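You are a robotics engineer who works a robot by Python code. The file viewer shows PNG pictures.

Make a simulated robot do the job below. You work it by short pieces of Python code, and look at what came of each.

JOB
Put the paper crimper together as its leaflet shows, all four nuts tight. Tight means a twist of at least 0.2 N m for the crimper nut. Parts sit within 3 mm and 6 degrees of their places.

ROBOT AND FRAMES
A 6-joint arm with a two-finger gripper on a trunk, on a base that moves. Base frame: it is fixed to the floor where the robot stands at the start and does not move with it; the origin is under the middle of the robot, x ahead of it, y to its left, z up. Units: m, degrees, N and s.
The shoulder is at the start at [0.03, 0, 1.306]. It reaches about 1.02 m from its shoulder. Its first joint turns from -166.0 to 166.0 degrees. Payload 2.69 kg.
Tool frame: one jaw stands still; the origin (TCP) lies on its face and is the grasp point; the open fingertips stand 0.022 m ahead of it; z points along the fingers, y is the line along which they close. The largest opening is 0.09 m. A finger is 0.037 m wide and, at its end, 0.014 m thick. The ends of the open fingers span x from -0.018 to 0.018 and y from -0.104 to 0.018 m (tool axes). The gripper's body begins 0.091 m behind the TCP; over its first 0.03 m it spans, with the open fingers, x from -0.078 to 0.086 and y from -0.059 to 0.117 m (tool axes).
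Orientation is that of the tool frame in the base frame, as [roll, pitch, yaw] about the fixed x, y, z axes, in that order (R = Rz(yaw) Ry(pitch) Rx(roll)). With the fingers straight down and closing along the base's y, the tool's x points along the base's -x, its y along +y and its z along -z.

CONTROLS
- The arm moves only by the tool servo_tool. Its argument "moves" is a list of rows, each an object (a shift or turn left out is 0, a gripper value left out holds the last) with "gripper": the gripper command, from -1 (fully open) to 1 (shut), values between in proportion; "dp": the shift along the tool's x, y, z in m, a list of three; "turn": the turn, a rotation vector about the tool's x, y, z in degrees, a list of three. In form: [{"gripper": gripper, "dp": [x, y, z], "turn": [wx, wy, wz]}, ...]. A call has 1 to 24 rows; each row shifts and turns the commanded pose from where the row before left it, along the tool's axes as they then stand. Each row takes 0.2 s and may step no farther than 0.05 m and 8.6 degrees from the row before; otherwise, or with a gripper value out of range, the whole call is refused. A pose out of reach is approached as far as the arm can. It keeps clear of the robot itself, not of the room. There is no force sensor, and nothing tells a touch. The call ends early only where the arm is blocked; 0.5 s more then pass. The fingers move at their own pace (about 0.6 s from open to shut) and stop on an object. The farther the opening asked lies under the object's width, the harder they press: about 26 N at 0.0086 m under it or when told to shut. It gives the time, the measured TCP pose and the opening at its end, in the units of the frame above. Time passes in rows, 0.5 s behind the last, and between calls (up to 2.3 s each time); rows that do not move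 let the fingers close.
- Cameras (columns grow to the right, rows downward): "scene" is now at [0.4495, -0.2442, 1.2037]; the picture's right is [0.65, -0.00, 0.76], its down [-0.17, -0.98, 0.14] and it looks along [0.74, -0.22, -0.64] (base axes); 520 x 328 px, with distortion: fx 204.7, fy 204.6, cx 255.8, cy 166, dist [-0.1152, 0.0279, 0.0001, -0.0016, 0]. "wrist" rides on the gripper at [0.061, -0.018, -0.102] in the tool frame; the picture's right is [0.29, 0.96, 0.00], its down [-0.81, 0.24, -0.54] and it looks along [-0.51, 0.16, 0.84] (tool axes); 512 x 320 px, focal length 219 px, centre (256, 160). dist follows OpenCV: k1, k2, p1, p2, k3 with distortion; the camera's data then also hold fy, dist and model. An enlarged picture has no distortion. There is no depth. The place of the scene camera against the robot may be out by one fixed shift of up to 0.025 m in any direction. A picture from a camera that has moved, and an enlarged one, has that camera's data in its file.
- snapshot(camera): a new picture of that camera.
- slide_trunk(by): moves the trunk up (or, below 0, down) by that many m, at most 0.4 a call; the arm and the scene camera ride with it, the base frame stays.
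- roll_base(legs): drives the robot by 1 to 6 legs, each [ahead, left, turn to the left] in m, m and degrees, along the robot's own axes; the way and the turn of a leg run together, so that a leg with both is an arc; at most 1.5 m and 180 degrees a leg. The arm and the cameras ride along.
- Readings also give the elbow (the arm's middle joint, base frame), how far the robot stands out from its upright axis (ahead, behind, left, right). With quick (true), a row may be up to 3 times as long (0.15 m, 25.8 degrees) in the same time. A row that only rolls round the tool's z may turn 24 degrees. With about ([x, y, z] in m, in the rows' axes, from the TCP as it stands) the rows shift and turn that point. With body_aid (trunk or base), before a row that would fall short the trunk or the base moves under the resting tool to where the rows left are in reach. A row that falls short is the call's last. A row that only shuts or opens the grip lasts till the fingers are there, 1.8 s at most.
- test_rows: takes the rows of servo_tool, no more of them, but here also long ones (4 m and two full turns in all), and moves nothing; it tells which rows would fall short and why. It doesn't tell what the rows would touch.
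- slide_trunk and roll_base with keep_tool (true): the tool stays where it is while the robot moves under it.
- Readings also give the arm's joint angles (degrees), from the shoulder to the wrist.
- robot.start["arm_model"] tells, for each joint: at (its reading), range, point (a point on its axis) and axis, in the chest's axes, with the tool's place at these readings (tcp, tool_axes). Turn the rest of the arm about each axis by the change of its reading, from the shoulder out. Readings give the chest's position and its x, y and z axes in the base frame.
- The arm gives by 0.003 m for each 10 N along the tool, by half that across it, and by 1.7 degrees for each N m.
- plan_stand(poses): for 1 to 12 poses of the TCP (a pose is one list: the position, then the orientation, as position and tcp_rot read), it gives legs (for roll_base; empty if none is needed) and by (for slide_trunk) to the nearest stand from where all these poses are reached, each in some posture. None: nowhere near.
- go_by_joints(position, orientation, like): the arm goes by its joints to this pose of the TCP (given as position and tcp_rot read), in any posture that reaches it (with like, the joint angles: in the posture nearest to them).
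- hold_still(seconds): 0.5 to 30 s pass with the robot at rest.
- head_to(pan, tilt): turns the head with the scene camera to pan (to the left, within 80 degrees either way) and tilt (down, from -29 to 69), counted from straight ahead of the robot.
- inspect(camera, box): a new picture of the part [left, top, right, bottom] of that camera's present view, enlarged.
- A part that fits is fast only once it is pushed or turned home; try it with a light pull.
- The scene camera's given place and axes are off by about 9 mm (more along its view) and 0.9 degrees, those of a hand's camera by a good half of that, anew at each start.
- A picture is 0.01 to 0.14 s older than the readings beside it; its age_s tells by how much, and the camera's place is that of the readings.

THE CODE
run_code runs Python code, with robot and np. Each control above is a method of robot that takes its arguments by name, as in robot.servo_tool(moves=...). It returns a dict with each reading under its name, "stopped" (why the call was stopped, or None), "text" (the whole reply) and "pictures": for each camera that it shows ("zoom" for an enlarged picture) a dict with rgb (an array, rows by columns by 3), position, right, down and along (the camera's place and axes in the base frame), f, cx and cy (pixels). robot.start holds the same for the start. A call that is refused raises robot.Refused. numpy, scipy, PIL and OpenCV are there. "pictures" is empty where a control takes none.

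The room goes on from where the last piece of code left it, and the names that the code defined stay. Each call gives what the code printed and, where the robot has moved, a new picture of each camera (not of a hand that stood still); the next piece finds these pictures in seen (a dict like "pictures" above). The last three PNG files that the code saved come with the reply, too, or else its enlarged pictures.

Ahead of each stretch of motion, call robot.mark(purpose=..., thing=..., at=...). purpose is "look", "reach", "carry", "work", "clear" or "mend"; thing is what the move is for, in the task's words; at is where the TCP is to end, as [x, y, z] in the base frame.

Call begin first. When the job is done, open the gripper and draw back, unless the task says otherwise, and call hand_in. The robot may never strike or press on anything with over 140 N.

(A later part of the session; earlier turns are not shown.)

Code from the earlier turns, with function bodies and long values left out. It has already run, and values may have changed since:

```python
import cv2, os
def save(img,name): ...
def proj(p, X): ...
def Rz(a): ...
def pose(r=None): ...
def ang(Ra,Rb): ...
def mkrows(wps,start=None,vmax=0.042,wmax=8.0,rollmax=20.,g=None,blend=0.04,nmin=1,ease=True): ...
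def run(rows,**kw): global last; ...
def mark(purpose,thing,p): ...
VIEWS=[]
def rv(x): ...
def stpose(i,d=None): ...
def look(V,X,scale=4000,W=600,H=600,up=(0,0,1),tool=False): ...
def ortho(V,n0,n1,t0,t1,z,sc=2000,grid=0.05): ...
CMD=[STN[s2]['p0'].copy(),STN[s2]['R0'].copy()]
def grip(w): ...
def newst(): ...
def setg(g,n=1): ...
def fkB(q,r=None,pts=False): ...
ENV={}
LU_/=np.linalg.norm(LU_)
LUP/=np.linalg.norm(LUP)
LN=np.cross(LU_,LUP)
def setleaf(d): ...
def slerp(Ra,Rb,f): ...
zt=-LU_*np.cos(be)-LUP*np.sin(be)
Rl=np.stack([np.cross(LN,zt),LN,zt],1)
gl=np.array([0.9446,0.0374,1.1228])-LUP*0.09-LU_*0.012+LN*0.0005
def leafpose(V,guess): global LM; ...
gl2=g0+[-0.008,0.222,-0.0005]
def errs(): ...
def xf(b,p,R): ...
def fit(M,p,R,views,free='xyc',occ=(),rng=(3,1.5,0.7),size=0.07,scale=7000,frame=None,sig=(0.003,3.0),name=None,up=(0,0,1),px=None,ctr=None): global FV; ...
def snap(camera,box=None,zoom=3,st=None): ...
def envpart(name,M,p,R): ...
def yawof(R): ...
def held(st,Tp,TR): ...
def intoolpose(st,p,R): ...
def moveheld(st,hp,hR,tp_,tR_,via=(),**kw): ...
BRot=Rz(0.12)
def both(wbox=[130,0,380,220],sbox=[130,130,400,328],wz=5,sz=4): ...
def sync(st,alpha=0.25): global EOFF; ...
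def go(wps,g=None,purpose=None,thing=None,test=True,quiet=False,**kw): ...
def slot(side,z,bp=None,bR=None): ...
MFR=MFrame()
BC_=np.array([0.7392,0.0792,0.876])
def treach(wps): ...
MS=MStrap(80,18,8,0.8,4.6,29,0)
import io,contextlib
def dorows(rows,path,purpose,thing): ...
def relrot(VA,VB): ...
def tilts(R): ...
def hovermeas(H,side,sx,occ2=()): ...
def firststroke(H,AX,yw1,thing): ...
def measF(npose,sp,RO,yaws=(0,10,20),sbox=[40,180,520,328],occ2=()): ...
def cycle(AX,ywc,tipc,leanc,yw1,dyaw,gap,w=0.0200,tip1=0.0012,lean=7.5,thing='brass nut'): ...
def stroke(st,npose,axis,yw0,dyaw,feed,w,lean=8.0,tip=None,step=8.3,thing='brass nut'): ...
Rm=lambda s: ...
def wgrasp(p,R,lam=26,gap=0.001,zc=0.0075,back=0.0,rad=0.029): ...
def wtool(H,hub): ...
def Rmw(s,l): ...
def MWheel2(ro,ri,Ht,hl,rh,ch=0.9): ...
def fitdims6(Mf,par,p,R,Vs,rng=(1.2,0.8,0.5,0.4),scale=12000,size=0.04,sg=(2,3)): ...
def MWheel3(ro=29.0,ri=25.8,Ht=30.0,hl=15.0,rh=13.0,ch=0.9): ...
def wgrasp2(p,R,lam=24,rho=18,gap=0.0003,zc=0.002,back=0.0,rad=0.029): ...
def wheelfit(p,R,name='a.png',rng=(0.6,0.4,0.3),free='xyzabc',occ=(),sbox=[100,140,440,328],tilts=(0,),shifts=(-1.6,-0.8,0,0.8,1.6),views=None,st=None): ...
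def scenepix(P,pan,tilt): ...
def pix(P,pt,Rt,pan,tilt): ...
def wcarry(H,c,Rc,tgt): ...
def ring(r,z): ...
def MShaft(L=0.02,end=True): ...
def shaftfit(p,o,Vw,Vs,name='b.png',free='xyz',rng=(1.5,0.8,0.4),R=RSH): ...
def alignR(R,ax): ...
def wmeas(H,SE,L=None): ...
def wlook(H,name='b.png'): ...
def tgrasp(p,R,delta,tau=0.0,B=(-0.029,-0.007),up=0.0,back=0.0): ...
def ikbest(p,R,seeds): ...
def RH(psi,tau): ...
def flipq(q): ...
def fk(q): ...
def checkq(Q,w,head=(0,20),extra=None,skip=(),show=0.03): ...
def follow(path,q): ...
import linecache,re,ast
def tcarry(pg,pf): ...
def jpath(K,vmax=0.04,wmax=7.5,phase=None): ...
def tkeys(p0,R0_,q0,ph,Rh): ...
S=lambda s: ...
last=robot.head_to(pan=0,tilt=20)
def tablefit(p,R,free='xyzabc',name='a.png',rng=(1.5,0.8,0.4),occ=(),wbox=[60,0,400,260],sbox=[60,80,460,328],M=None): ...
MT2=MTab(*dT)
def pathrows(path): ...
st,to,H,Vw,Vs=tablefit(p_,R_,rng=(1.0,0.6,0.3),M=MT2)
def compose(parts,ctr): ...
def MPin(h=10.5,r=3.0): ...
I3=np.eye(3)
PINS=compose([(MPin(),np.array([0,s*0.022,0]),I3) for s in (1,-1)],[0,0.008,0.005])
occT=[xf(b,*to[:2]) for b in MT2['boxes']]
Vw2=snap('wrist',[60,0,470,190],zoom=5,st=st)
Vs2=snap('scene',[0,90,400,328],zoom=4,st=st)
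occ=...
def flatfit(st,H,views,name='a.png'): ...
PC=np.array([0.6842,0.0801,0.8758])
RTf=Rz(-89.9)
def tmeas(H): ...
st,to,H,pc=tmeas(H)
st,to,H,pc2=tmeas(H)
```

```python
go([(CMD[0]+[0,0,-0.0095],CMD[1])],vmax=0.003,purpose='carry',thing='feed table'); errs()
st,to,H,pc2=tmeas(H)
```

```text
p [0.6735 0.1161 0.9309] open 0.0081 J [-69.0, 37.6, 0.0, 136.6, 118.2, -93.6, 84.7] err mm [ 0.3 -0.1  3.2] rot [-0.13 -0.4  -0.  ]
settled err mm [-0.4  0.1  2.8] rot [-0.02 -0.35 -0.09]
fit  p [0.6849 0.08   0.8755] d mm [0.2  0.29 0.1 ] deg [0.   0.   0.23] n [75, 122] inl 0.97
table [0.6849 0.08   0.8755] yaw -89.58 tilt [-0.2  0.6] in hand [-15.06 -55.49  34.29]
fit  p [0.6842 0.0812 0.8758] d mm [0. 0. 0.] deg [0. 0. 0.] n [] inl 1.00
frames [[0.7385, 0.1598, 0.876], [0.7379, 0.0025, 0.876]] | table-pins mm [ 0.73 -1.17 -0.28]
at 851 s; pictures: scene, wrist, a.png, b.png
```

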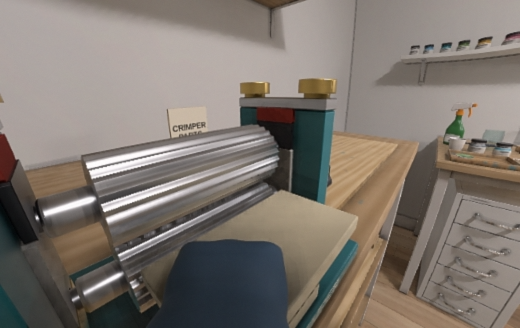

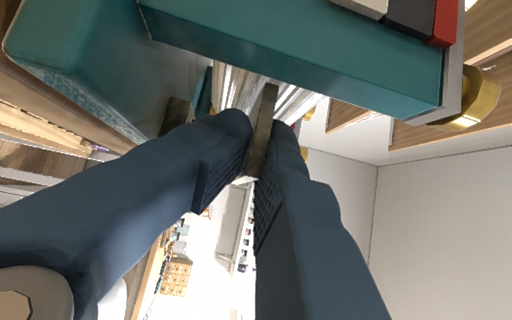

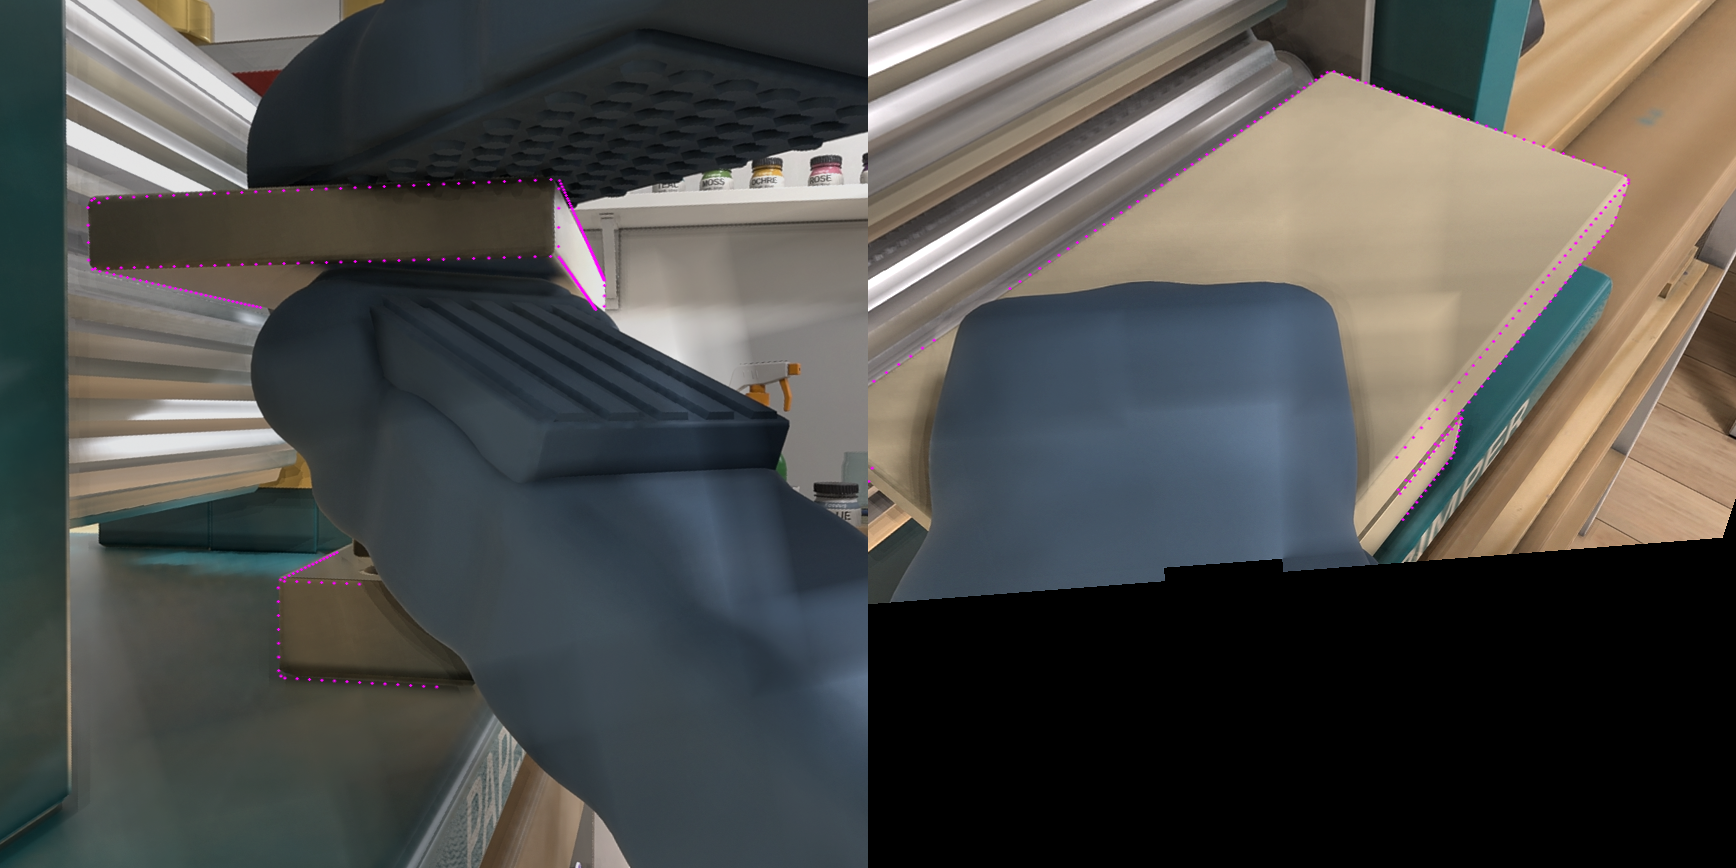

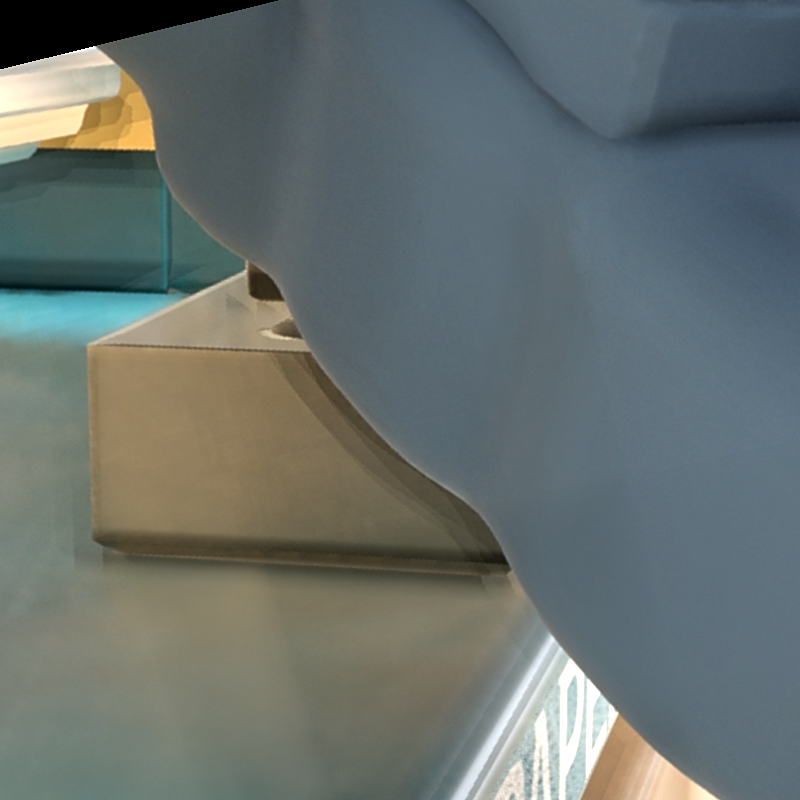

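```python
TAB=(to[0].copy(),to[1].copy()); envpart('table',MT2,*TAB)
print('Rl',np.round(Rl,3),'zt',zt,'LN',LN,'LU_',LU_,'LUP',LUP)
for k in ('gl','gl2'): print(k,globals().get(k))
print(ENV['leaflet'],ENV['leaffoot'])
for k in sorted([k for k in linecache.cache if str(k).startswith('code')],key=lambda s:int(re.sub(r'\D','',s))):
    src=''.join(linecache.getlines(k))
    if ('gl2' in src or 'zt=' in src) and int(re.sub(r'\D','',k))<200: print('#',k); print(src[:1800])
```

```text
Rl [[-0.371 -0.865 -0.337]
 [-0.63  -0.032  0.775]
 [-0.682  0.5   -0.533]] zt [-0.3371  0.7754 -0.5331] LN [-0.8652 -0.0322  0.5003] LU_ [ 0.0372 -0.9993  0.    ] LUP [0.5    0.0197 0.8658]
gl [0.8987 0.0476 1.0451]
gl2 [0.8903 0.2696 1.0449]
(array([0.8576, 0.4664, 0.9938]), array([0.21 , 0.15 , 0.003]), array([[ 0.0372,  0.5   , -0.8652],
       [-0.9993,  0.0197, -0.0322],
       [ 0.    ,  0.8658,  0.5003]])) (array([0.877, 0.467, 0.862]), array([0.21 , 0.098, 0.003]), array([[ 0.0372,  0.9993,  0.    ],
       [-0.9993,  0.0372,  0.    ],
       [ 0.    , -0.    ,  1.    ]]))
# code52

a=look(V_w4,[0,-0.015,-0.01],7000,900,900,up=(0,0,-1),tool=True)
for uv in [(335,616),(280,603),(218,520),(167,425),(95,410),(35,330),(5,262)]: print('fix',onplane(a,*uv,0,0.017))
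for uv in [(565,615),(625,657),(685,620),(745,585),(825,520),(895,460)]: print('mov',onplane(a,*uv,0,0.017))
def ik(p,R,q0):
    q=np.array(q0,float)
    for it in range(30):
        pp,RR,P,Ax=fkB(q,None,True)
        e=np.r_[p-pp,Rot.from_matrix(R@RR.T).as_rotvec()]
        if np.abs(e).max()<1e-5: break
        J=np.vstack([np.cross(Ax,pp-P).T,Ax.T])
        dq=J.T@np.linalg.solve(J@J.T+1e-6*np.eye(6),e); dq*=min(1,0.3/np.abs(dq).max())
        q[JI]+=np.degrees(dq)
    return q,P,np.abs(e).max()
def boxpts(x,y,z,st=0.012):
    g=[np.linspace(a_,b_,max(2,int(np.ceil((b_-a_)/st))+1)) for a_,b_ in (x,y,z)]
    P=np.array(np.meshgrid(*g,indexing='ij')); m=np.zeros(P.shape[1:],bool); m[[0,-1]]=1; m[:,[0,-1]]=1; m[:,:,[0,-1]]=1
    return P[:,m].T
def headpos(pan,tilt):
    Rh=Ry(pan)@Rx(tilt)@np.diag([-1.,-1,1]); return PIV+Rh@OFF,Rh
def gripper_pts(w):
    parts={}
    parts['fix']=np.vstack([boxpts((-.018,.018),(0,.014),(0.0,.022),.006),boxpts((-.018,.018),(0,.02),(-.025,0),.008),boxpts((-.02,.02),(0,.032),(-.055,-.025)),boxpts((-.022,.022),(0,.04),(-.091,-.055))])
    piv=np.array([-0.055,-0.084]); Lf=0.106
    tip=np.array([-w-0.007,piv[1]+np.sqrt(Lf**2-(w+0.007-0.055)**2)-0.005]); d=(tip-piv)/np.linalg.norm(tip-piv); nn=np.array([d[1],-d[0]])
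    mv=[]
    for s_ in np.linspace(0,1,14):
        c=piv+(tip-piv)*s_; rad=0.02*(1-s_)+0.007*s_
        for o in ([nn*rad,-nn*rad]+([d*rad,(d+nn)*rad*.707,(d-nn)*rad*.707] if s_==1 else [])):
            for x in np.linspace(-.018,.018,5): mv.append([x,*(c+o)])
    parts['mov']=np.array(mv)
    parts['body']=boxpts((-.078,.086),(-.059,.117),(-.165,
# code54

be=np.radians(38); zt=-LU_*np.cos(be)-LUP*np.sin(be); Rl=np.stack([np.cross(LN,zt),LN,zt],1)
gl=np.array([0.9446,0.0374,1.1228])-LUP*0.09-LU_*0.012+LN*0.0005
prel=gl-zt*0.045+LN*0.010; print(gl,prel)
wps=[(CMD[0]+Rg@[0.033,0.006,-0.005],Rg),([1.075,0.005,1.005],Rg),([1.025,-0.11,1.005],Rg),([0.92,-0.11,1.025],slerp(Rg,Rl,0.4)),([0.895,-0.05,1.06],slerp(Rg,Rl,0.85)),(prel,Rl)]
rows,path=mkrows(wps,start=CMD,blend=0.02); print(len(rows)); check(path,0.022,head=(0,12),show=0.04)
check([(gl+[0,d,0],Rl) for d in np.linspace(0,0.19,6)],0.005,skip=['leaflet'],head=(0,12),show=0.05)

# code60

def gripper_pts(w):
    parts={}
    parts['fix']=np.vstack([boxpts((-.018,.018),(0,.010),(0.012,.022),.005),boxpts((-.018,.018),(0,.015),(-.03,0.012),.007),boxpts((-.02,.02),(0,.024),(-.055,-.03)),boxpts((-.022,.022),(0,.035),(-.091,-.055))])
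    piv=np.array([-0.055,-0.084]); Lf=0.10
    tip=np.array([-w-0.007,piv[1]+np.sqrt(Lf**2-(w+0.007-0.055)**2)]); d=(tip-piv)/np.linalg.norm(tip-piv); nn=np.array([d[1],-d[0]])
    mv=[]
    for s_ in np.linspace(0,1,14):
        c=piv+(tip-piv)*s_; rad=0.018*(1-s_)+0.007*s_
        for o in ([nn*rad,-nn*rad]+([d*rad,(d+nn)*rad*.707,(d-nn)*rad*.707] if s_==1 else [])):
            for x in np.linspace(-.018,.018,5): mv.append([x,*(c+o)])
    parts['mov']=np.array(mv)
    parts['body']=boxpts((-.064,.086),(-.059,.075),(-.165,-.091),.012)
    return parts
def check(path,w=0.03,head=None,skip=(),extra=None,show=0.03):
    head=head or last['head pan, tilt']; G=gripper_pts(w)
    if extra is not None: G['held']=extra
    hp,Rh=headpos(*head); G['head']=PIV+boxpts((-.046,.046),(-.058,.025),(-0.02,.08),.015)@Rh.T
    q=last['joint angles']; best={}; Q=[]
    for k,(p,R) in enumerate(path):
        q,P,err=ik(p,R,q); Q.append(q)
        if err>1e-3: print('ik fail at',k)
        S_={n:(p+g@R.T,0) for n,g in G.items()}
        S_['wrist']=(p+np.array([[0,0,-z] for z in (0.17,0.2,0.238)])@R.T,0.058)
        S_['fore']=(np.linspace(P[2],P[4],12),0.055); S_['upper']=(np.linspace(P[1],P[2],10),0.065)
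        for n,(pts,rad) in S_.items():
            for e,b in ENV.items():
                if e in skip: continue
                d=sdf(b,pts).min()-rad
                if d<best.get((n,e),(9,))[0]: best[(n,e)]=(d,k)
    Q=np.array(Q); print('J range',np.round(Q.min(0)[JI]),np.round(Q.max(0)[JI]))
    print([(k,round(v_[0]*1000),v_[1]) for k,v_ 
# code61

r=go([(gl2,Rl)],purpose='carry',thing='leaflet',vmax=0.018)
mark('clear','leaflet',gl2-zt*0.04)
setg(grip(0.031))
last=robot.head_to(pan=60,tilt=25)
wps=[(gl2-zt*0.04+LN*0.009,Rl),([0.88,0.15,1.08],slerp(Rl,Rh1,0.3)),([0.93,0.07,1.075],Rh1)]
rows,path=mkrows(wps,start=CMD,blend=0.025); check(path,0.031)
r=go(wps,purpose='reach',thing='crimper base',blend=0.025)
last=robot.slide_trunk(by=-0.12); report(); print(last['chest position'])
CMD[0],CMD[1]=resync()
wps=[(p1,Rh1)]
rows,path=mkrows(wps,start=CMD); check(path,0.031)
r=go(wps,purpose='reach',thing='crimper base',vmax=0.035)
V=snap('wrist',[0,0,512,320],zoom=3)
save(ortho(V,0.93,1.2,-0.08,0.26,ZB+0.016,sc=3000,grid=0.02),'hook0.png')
at 851 s; pictures: none, as the robot has not moved
```

```python
qn=np.array(last['joint angles'],float)
prel=gl2-zt*0.045+LN*0.010; gend=gl+[0.028,0.006,0]
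pull=[(gl2,Rl),(gl2+[0.022,-0.03,0],Rl),(gl2+[0.034,-0.08,0],Rl),(gend,Rl)]
for seed in ([-13,20,0,90,75,100,0],[-13,20,0,90,-105,-100,150]):
    q=follow([(prel,Rl)],seed)[-1]; rows,path=mkrows(pull,start=(prel,Rl),vmax=0.02); Q=follow(path,q); print(np.round(q),np.round(Q[-1])); checkq(Q,0.005,head=(0,20),skip=('leaflet',),show=0.05)
qL=follow([(prel,Rl)],[-13,20,0,90,75,100,0])[-1]
c=CMD[0].copy(); Rc=CMD[1].copy(); pw_=c+[0,0,0.006]-0.05*Rc[:,2]
K0=follow([(pw_,Rc)],qn)[-1]; K1=follow([(pw_+[0.012,0.0,0.13],RH(-42,10))],K0)[-1]; K3=follow([(prel-0.04*zt+[0,0,0.01],Rl)],qL)[-1]
K2=np.array([-32,-6,0,122,0.5*(K1[4]+K3[4]),0,0.5*(K1[6]+K3[6])]); K=[K0,K1,K2,K3,qL]; print(np.round(K))
Q=jpath(K,vmax=0.04,wmax=7.5); print(len(Q),np.round([fkB(q)[0] for q in Q],3).tolist()); checkq(Q,0.022,head=(0,20),show=0.04)
```

```text
[ -7.  30.   0.  86.  55.  88. -84.] [ 10.  36.   0.  81.  47.  99. -94.]
[]
[  -7.   30.    0.   86. -125.  -88.   96.] [  10.   36.    0.   81. -133.  -99.   86.]
[]
[[-75.  38.   0. 133. 124. -96.  82.]
 [-75.  11.   0. 135. 119. -97.  60.]
 [-32.  -6.   0. 122.  87.   0. -11.]
 [ -4.  30.   0.  81.  54.  93. -81.]
 [ -7.  30.   0.  86.  55.  88. -84.]]
32 [[0.641, 0.156, 0.955], [0.644, 0.158, 0.994], [0.647, 0.156, 1.033], [0.654, 0.154, 1.069], [0.675, 0.158, 1.079], [0.701, 0.167, 1.08], [0.727, 0.179, 1.08], [0.753, 0.192, 1.082], [0.778, 0.206, 1.087], [0.8, 0.22, 1.096], [0.819, 0.232, 1.107], [0.834, 0.243, 1.12], [0.846, 0.253, 1.134], [0.855, 0.261, 1.148], [0.86, 0.268, 1.162], [0.863, 0.274, 1.174], [0.865, 0.281, 1.184], [0.868, 0.288, 1.191], [0.871, 0.294, 1.196], [0.874, 0.299, 1.197], [0.878, 0.302, 1.196], [0.882, 0.303, 1.193], [0.886, 0.301, 1.188], [0.89, 0.296, 1.18], [0.894, 0.288, 1.17], [0.898, 0.276, 1.159], [0.902, 0.261,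 1.146], [0.905, 0.243, 1.133], [0.908, 0.223, 1.119], [0.91, 0.205, 1.107], [0.902, 0.223, 1.086], [0.897, 0.234, 1.074]]
[(('mov', 'leaflet'), -1, 27), (('fix', 'leaflet'), 11, 31), (('mov', 'table'), 17, 0), (('fix', 'nLF'), 26, 1), (('fix', 'sL'), 27, 1), (('wrist', 'shelf'), 28, 27), (('mov', 'nLF'), 28, 2), (('fix', 'table'), 29, 0), (('fix', 'fL'), 29, 0), (('fore', 'shelf'), 31, 27), (('mov', 'fL'), 31, 1), (('mov', 'sL'), 32, 2), (('fix', 'rod2'), 34, 1), (('mov', 'rod2'), 38, 2)]
at 851 s; pictures: none, as the robot has not moved
```

```python
K3=follow([(prel-0.03*zt+[-0.006,-0.004,0.0],Rl)],qL)[-1]
for j1,j2,j3 in ((-12,-8,126),(-4,-8,126),(-8,0,118)):
    K2=np.array([j1,j2,0,j3,0.5*(K1[4]+K3[4]),0,0.5*(K1[6]+K3[6])]); K=[K0,K1,K2,K3,qL]
    Q=jpath(K,vmax=0.04,wmax=7.5); print(len(Q),np.round([fkB(q)[0] for q in Q[::2]],3).tolist()); checkq(Q,0.022,head=(0,20),show=0.04)
```

```text
33 [[0.641, 0.156, 0.954], [0.647, 0.156, 1.032], [0.686, 0.148, 1.077], [0.762, 0.133, 1.077], [0.836, 0.11, 1.088], [0.892, 0.085, 1.114], [0.915, 0.076, 1.141], [0.919, 0.098, 1.159], [0.918, 0.13, 1.172], [0.915, 0.159, 1.181], [0.911, 0.184, 1.185], [0.907, 0.204, 1.184], [0.902, 0.217, 1.178], [0.898, 0.223, 1.166], [0.895, 0.22, 1.147], [0.898, 0.21, 1.112], [0.897, 0.234, 1.074]]
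[(('mov', 'leaflet'), 7, 32), (('fix', 'leaflet'), 11, 32), (('mov', 'table'), 17, 0), (('fix', 'nLF'), 26, 1), (('fix', 'sL'), 28, 1), (('mov', 'nLF'), 28, 2), (('fix', 'table'), 29, 0), (('fix', 'fL'), 30, 0), (('wrist', 'shelf'), 30, 29), (('mov', 'fL'), 32, 1), (('mov', 'sL'), 32, 2), (('fore', 'shelf'), 33, 29), (('fix', 'rod2'), 35, 1), (('mov', 'nLR'), 35, 6), (('mov', 'rod2'), 38, 2)]
34 [[0.641, 0.156, 0.955], [0.647, 0.155, 1.034], [0.692, 0.142, 1.077], [0.766, 0.115, 1.076], [0.835, 0.078, 1.083], [0.894, 0.03, 1.107], [0.925, -0.0, 1.137], [0.932, 0.021, 1.157], [0.933, 0.062, 1.17], [0.931, 0.1, 1.18], [0.927, 0.134, 1.186], [0.921, 0.164, 1.188], [0.913, 0.187, 1.184], [0.906, 0.203, 1.175], [0.9, 0.211, 1.16], [0.897, 0.21, 1.134], [0.899, 0.219, 1.082]]
[(('mov', 'leaflet'), 7, 33), (('fix', 'leaflet'), 11, 33), (('mov', 'table'), 17, 0), (('fix', 'nLF'), 26, 1), (('fix', 'sL'), 28, 1), (('mov', 'nLF'), 28, 2), (('wrist', 'shelf'), 29, 30), (('fix', 'table'), 29, 0), (('fix', 'fL'), 30, 0), (('fore', 'shelf'), 32, 30), (('mov', 'fL'), 32, 1), (('mov', 'sL'), 33, 2), (('fix', 'rod2'), 35, 1), (('mov', 'rod2'), 38, 2), (('mov', 'nLR'), 40, 6)]
34 [[0.641, 0.156, 0.955], [0.647, 0.155, 1.034], [0.687, 0.151, 1.07], [0.765, 0.139, 1.062], [0.841, 0.117, 1.065], [0.911, 0.084, 1.084], [0.963, 0.052, 1.12], [0.982, 0.057, 1.15], [0.984, 0.093, 1.171], [0.982, 0.128, 1.185], [0.975, 0.158, 1.192], [0.965, 0.184, 1.192], [0.951, 0.204, 1.186], [0.936, 0.216, 1.174], [0.921, 0.22, 1.157], [0.906, 0.215, 1.131], [0.899, 0.219, 1.082]]
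[(('mov', 'leaflet'), 7, 33), (('fix', 'leaflet'), 11, 33), (('mov', 'table'), 17, 0), (('mov', 'nLR'), 20, 6), (('head', 'shelf'), 21, 17), (('mov', 'nLF'), 23, 5), (('mov', 'rod3'), 26, 6), (('wrist', 'shelf'), 26, 30), (('fix', 'nLF'), 26, 1), (('mov', 'rod2'), 28, 5), (('body', 'shelf'), 28, 19), (('fix', 'sL'), 28, 1), (('fix', 'table'), 29, 0), (('fore', 'shelf'), 29, 30), (('fix', 'fL'), 30, 0), (('mov', 'fL'), 32, 1), (('mov', 'sL'), 32, 6), (('fix', 'rod2'), 35, 1), (('mov', 'rL'), 40, 6)]
at 851 s; pictures: none, as the robot has not moved
```

```python
c=CMD[0].copy(); Rc=CMD[1].copy(); pw_=c+[0,0,0.008]-0.05*Rc[:,2]
mark('clear','feed table',pw_); r=run([{'gripper':grip(0.022),'dp':[float(x) for x in Rc.T@[0,0,0.002]]},{}]); CMD[0]=c+[0,0,0.002]
go([(c+[0,0,0.007]-0.004*Rc[:,2],Rc),(pw_,Rc)],vmax=0.018,blend=0.003,purpose='clear',thing='feed table'); errs()
st,Vw,Vs=both([60,0,400,260],[0,90,400,328],wz=5,sz=4)
tb=fit(MT2,*TAB,[Vw,Vs],'xyzabc',scale=7000,size=0.062,rng=(1.2,0.6,0.3),sig=(0.002,3)); save(tb[2],'a.png'); print(yawof(tb[1]),np.degrees(tb[1][:2,2]))
```

```text
p [0.6407 0.1516 0.9341] open 0.0225 J [-75.5, 37.5, 0.0, 132.7, 124.5, -96.0, 81.6] err mm [ 1.1 -1.6 -1.1] rot [ 0.18  0.15 -0.01]
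settled err mm [ 0.4 -1.6 -0.7] rot [0.2  0.02 0.01]
fit  p [0.6854 0.0802 0.8748] d mm [ 0.43  0.18 -0.68] deg [ 0.71  0.08 -0.  ] n [209, 164] inl 0.92
-89.583442880377 [-0.0894 -0.1181]
at 852 s; pictures: scene, wrist, a.png
```

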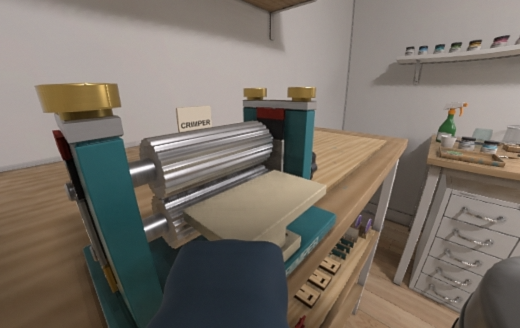

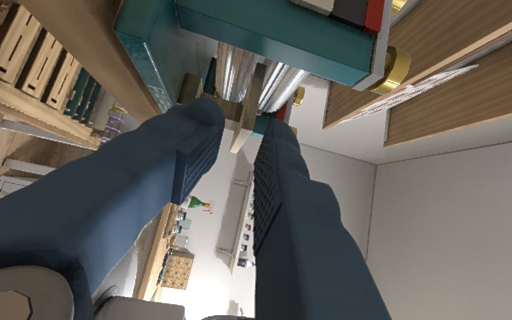

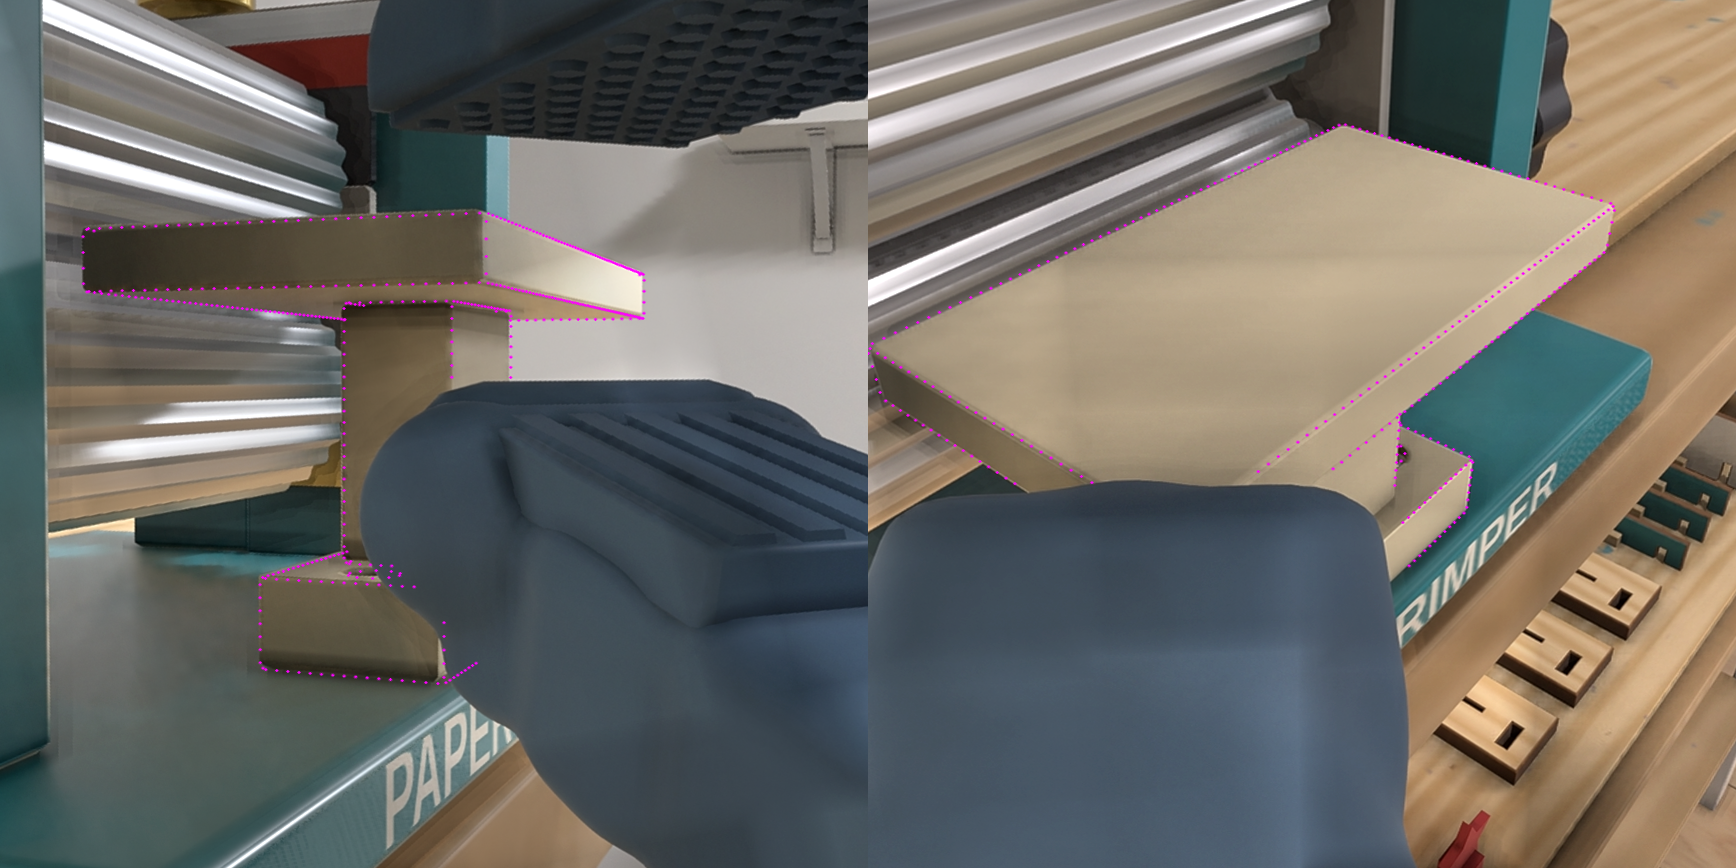

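```python
b=ENV['leaflet']; cc=b[0]+0.003*LN
C=[cc+sx*0.21*LU_+sy*0.15*LUP for sx,sy in ((1,1),(1,-1),(-1,-1),(-1,1))]; print(np.round(C,3))
ims=[]
for V in (VIEWS[416],VIEWS[418]):
    v=look(V,C[1]+0.06*LUP,3000,800,800); im=np.ascontiguousarray(v['rgb'])
    for a_,b_2 in zip(C,C[1:]+C[:1]):
        P=np.linspace(a_,b_2,40); uv,_=proj(v,P)
        for u in uv: cv2.circle(im,(int(u[0]),int(u[1])),2,(255,0,255),-1)
    ims.append(im)
save(np.hstack(ims),'a.png')
```

```text
[[0.938 0.259 1.125]
 [0.788 0.253 0.865]
 [0.772 0.673 0.865]
 [0.922 0.679 1.125]]
at 852 s; pictures: a.png
```

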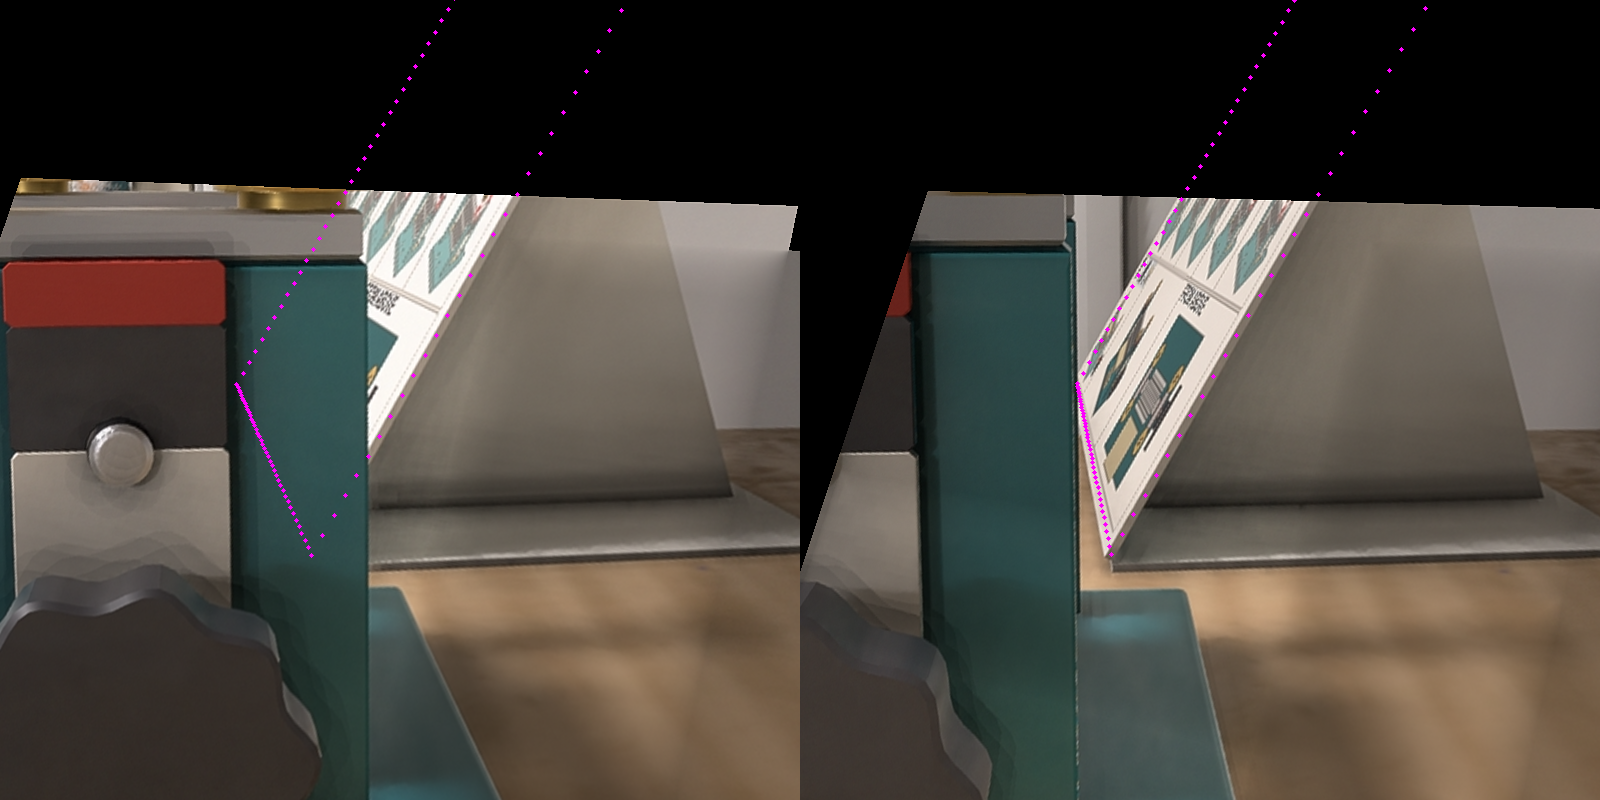

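```python
qn=np.array(last['joint angles'],float); K0=follow([(CMD[0],CMD[1])],qn)[-1]
K2=np.array([-12,-8,0,126,0.5*(K1[4]+K3[4]),0,0.5*(K1[6]+K3[6])]); K=[K0,K1,K2,K3,qL]; best=None
for phs in np.arange(0.3,1.01,0.05):
    Q=jpath(K,vmax=0.042,wmax=8.0,phase=phs); j5=Q[:,5]; j=np.r_[j5,(j5[1:]+j5[:-1])/2]; m=np.abs(j).min()
    if best is None or m>best[0]+0.2: best=(m,phs,Q)
m,phs,Q=best; print(m,phs,len(Q),np.round(Q[:,5],1)); checkq(Q,0.022,head=(0,20),show=0.03)
path=[fkB(q) for q in Q]; path[-1]=(prel,Rl); rows=pathrows(path); print(max(np.linalg.norm(r['dp']) for r in rows),max(np.linalg.norm(r['turn']) for r in rows),len(rows))
print(treach(path[1::2]+[path[-1]]+pull))
dorows(rows,path,'reach','leaflet'); errs()
st,Vw,Vs=both([100,0,400,260],[0,0,520,328],wz=4,sz=3)
v=look(Vw,gl2,6000,900,900); im=np.ascontiguousarray(v['rgb'])
for a_,b_2 in zip(C,C[1:]+C[:1]):
    uv,_=proj(v,np.linspace(a_,b_2,120))
    for u in uv:
        if abs(u).max()<5000: cv2.circle(im,(int(u[0]),int(u[1])),2,(255,0,255),-1)
save(im,'a.png')
try: x=leafpose(Vs,np.array([-0.007,0.222,0]))
except Exception as e: print(e)
```

```text
1.2456332842438786 0.3 31 [-96.  -96.6 -96.9 -96.6 -89.5 -80.  -69.7 -58.5 -46.1 -33.4 -22.1 -12.4  -4.3   1.8   7.5  13.1  18.7  24.3  29.9  35.6  41.2  46.9  52.7  58.5  64.3  70.2
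  76.2  82.2  88.2  89.7  87.8]
[(('mov', 'leaflet'), 8, 30), (('fix', 'leaflet'), 10, 30), (('mov', 'table'), 17, 0), (('fix', 'table'), 23, 0), (('fix', 'nLF'), 27, 1), (('fix', 'sL'), 28, 1), (('mov', 'nLF'), 28, 2), (('fix', 'fL'), 29, 1)]
0.04135099545085771 7.875876138224689 31
every row is in reach
would fall short: row 14, 15, 16 (row 14: the arm can't take that pose from this posture; short by 0.004 m and 2.0 degrees; another posture of the arm reaches the last pose; with body_aid the robot looks for a place from which the rows are in reach)
Traceback (most recent call last):
  File "code365", line 9, in <module>
    dorows(rows,path,'reach','leaflet'); errs()
    ~~~~~~^^^^^^^^^^^^^^^^^^^^^^^^^^^^^
  File "code252", line 27, in dorows
    if 'every row is in reach' not in tx: print(tx); raise RuntimeError('reach')
                                                     ^^^^^^^^^^^^^^^^^^^^^^^^^^^
RuntimeError: reach
at 852 s; pictures: scene, wrist
```

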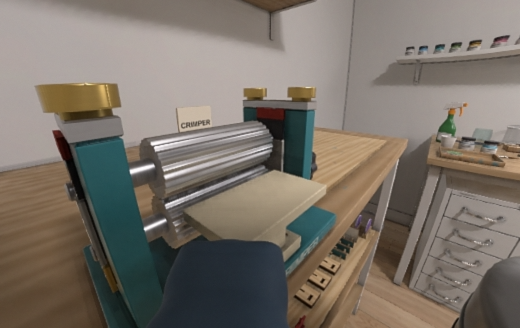

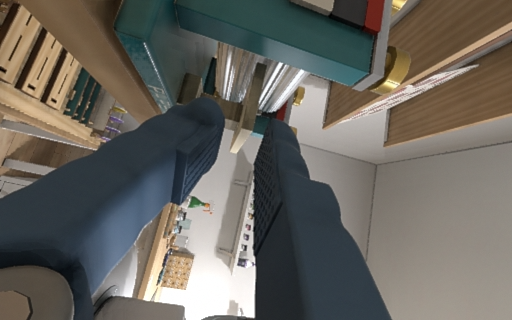

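```python
cands=[]
for j1,j1b in ((-22,4),(-18,6),(-26,2)):
    K2=np.array([j1,-12,0,132,0.5*(K1[4]+K3[4])+4,0,0.5*(K1[6]+K3[6])]); K2b=np.array([j1b,4,0,110,72,52,-46]); K=[K0,K1,K2,K2b,K3,qL]; best=None
    for phs in np.arange(0.3,1.01,0.05):
        Q=jpath(K,vmax=0.042,wmax=8.0,phase=phs); j5=Q[:,5]; j=np.r_[j5,(j5[1:]+j5[:-1])/2]; m=np.abs(j).min()
        if best is None or m>best[0]+0.2: best=(m,phs,Q)
    m,phs,Q=best; print(j1,round(m,1),phs,len(Q),np.round(Q[8:20,5],1)); print(np.round([fkB(q)[0] for q in Q[::2]],3).tolist()); checkq(Q,0.022,head=(0,20),show=0.035)
    path=[fkB(q) for q in Q]; path[-1]=(prel,Rl); rows=pathrows(path); tx=robot.test_rows(moves=rows[:24])['text']; print(tx[:150]); cands.append((rows,path,tx))
```

```text
-22 2.2 0.35 30 [-49.1 -37.9 -27.  -16.5  -6.7   2.2  11.2  20.7  30.   38.7  46.1  52. ]
[[0.641, 0.156, 0.95], [0.648, 0.156, 1.033], [0.681, 0.151, 1.082], [0.739, 0.155, 1.082], [0.793, 0.163, 1.089], [0.831, 0.166, 1.107], [0.851, 0.164, 1.127], [0.867, 0.157, 1.142], [0.904, 0.133, 1.163], [0.933, 0.113, 1.173], [0.935, 0.127, 1.169], [0.931, 0.145, 1.159], [0.924, 0.16, 1.143], [0.915, 0.175, 1.121], [0.899, 0.218, 1.083]]
[(('mov', 'leaflet'), 8, 29), (('fix', 'leaflet'), 10, 29), (('mov', 'table'), 17, 0), (('fix', 'table'), 25, 0), (('fix', 'nLF'), 25, 1), (('fix', 'sL'), 27, 1), (('mov', 'nLF'), 28, 2), (('fix', 'fL'), 29, 1), (('mov', 'fL'), 31, 1), (('mov', 'sL'), 32, 2), (('fix', 'rod2'), 34, 1)]
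every row is in reach
-18 2.0 0.39999999999999997 30 [-45.4 -33.6 -22.3 -11.8  -2.3   6.3  15.2  24.3  33.   41.   47.8  53.4]
[[0.641, 0.156, 0.952], [0.648, 0.156, 1.035], [0.685, 0.149, 1.081], [0.75, 0.147, 1.081], [0.81, 0.144, 1.091], [0.85, 0.138, 1.111], [0.867, 0.131, 1.13], [0.884, 0.123, 1.146], [0.917, 0.104, 1.166], [0.939, 0.093, 1.173], [0.94, 0.111, 1.168], [0.935, 0.13, 1.158], [0.928, 0.149, 1.142], [0.917, 0.169, 1.12], [0.899, 0.218, 1.083]]
[(('mov', 'leaflet'), 8, 29), (('fix', 'leaflet'), 10, 29), (('mov', 'table'), 17, 0), (('fix', 'nLF'), 25, 1), (('fix', 'table'), 27, 0), (('fix', 'sL'), 27, 1), (('mov', 'nLF'), 28, 2), (('fix', 'fL'), 30, 1), (('mov', 'fL'), 31, 1), (('mov', 'sL'), 32, 2), (('fix', 'rod2'), 34, 1), (('wrist', 'shelf'), 34, 25)]
would fall short: row 14 (row 14: the arm can't take that pose from this posture; short by 0.006 m and 5.0 degrees; another posture of the arm reaches
-26 2.0 0.3 30 [-52.4 -41.8 -31.3 -21.  -11.2  -2.    6.9  16.6  26.6  36.   44.1  50.6]
[[0.641, 0.155, 0.948], [0.648, 0.157, 1.031], [0.677, 0.153, 1.083], [0.729, 0.163, 1.083], [0.777, 0.178, 1.089], [0.813, 0.19, 1.104], [0.833, 0.196, 1.123], [0.846, 0.191, 1.137], [0.887, 0.165, 1.159], [0.924, 0.134, 1.172], [0.929, 0.143, 1.17], [0.925, 0.16, 1.16], [0.92, 0.172, 1.145], [0.913, 0.182, 1.122], [0.9, 0.218, 1.083]]
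[(('mov', 'leaflet'), 8, 29), (('fix', 'leaflet'), 10, 29), (('mov', 'table'), 17, 0), (('fix', 'table'), 23, 0), (('fix', 'nLF'), 26, 1), (('fix', 'sL'), 27, 1), (('mov', 'nLF'), 28, 2), (('fix', 'fL'), 28, 1), (('mov', 'sL'), 31, 2), (('mov', 'fL'), 31, 1), (('fix', 'rod2'), 34, 1), (('wrist', 'shelf'), 35, 26)]
would fall short: row 15 (row 15: the arm can't take that pose from this posture; short by 0.008 m and 6.0 degrees; another posture of the arm reaches
at 852 s; pictures: scene, wrist
```

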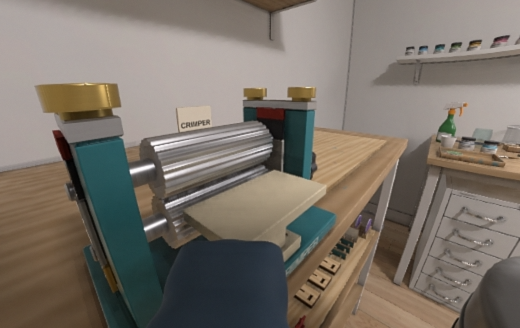

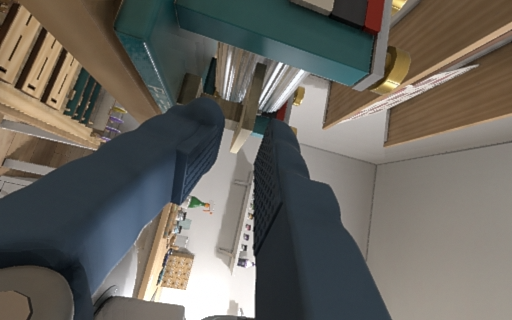

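```python
rows,path,tx=cands[0]
mark('reach','leaflet',prel); r=run(rows[:24]); p_,R_=pose(); print(r['stopped'],np.round((p_-path[23][0])*1000,1),ang(R_,path[23][1]),last['joint angles'])
assert r['stopped'] is None and np.linalg.norm(p_-path[23][0])<0.006 and ang(R_,path[23][1])<2
r=run(rows[24:]); assert r['stopped'] is None
CMD[0],CMD[1]=prel.copy(),Rl.copy(); errs()
st,Vw,Vs=both([100,0,400,260],[0,0,520,328],wz=4,sz=3)
v=look(Vw,gl2,6000,900,900); im=np.ascontiguousarray(v['rgb'])
for a_,b_2 in zip(C,C[1:]+C[:1]):
    uv,_=proj(v,np.linspace(a_,b_2,120))
    for u in uv:
        if abs(u).max()<5000: cv2.circle(im,(int(u[0]),int(u[1])),2,(255,0,255),-1)
save(im,'a.png')
try: x=leafpose(Vs,np.array([-0.007,0.222,0]))
except Exception as e: print(e)
```

```text
None [-1.  -0.9 -2.8] 1.7224686605351134 [2.2, 13.3, 0.0, 100.1, 64.3, 69.9, -63.4]
settled err mm [ 0.5  1.  -1.4] rot [ 0.47  0.27 -1.4 ]
OpenCV(4.12.0) /io/opencv/modules/features2d/src/matchers.cpp:761: error: (-215:Assertion failed) _queryDescriptors.type() == trainDescType in function 'knnMatchImpl'
at 860 s; pictures: scene, wrist, a.png
```

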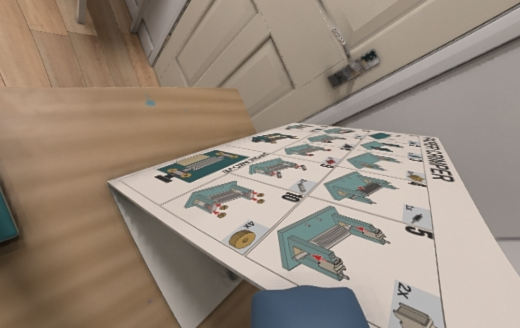

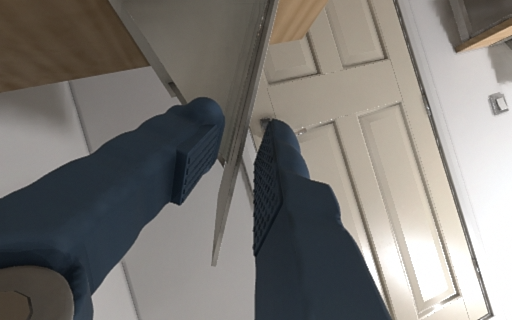

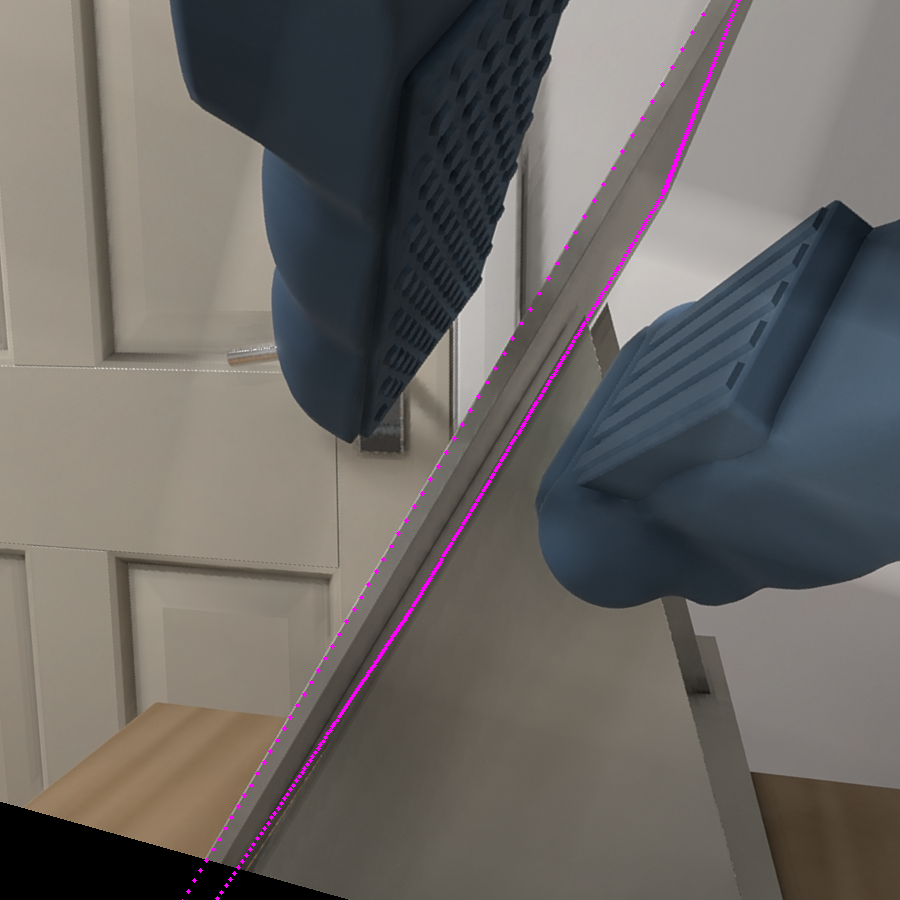

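```python
sync(st,alpha=1.0)
go([(gl2-0.012*zt+0.006*LN,Rl),(gl2+0.0008*LN,Rl)],vmax=0.014,blend=0.006,purpose='reach',thing='leaflet'); errs()
setg(1.0); errs()
```

```text
p [0.891  0.2685 1.0459] open 0.0225 J [-11.0, 30.7, 0.0, 89.1, 56.9, 82.4, -84.9] err mm [ 1.4 -1.1  0.6] rot [ 0.03 -0.33 -0.27]
settled err mm [ 1.  -1.1  0.2] rot [-0.05 -0.32 -0.29]
p [0.8907 0.2686 1.0455] open 0.0028 J [-11.0, 30.9, 0.0, 89.0, 56.9, 82.6, -84.9] err mm [ 1.1 -1.   0.2] rot [ 0.14 -0.14 -0.06]
settled err mm [ 0.1 -1.1  0. ] rot [ 0.04 -0.06 -0.14]
at 863 s; pictures: scene, wrist
```

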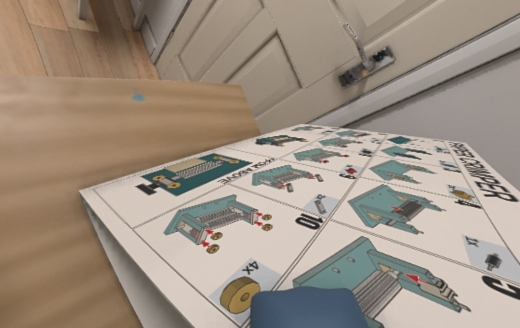

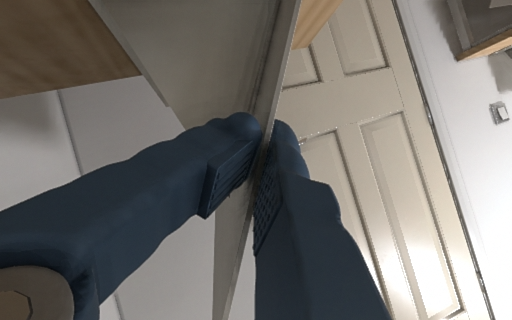

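```python
g_=CMD[0].copy()
go([(g_+[0.02,-0.022,0.0003],Rl),(g_+[0.034,-0.052,0.0003],Rl)],vmax=0.014,blend=0.02,purpose='carry',thing='leaflet'); errs()
def leafshow(d,name='a.png'):
    st=newst(); Vs=snap('scene',[0,0,520,328],zoom=3,st=st)
    im=ortho(Vs,0.74,0.90,0.0,0.50,0.8648,sc=2200,grid=0.02); save(im,name); return st,Vs
st,Vs=leafshow(None)
```

```text
p [0.9235 0.2166 1.0454] open 0.0028 J [-5.5, 34.0, 0.0, 83.5, 54.3, 87.8, -85.5] err mm [-0.1 -1.  -0.2] rot [-0.03 -0.04  0.04]
settled err mm [-0.  -1.5  0.1] rot [-0.01 -0.09 -0.23]
at 865 s; pictures: scene, wrist, a.png
```

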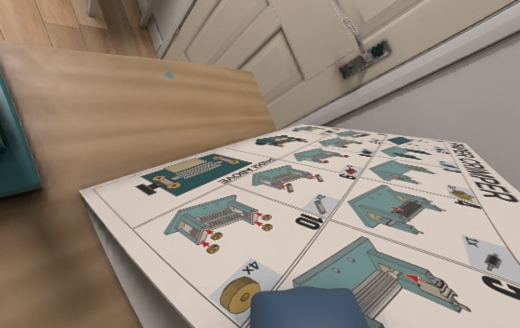

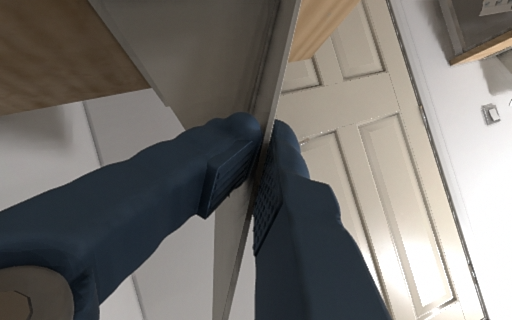

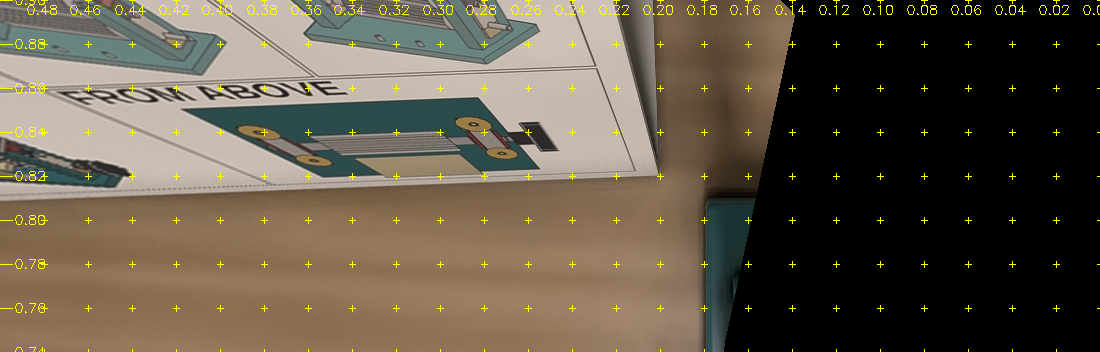

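```python
ge=CMD[0]+[0.001,-0.167,0]
go([(ge,Rl)],vmax=0.02,purpose='carry',thing='leaflet'); errs()
st=newst(); Vs=snap('scene',[0,0,520,328],zoom=3,st=st); save(ortho(Vs,0.72,0.90,-0.02,0.50,0.8648,sc=2200,grid=0.02),'a.png')
setleaf(np.array([0.026,0.003,0]))
# way out: back along the fingers, then up and toward me
qn=np.array(last['joint angles'],float); c=CMD[0].copy()
def lookR(p,target,psi_up=None):
    z=np.array(target)-p; z/=np.linalg.norm(z); y=np.array([0,0,1.])-z*z[2]; y/=np.linalg.norm(y); return np.column_stack([np.cross(y,z),y,z])
for pe,tg in (((0.76,-0.17,1.10),(0.74,0.03,0.92)),((0.72,-0.17,1.09),(0.74,0.03,0.93))):
    pe=np.array(pe); Re=lookR(pe,tg); wo_=[(c-0.04*zt+0.009*LN,Rl),(np.array([0.90,-0.06,1.09]),slerp(Rl,Re,0.3)),(pe,Re)]
    rows,path=mkrows(wo_,start=CMD,vmax=0.035,blend=0.025); Q=follow(path,qn); print(len(rows),np.round(Q[-1])); checkq(Q[1:],0.03,show=0.05)
```

```text
p [0.9245 0.0488 1.0454] open 0.0028 J [10.2, 34.4, 0.0, 82.9, 46.7, 98.6, -94.2] err mm [-0.1 -1.8 -0.2] rot [ 0.09 -0.03 -0.1 ]
settled err mm [-0.3 -1.9 -0.5] rot [ 0.08 -0.07 -0.33]
11 [ 40.  14.   0. 102.  33. 101. -49.]
[(('fix', 'leaflet'), 13, 0), (('mov', 'leaflet'), 13, 0)]
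12 [ 47.   8.   0. 113.  37.  97. -48.]
[(('fix', 'leaflet'), 13, 0), (('mov', 'leaflet'), 13, 0)]
at 868 s; pictures: scene, wrist, a.png
```

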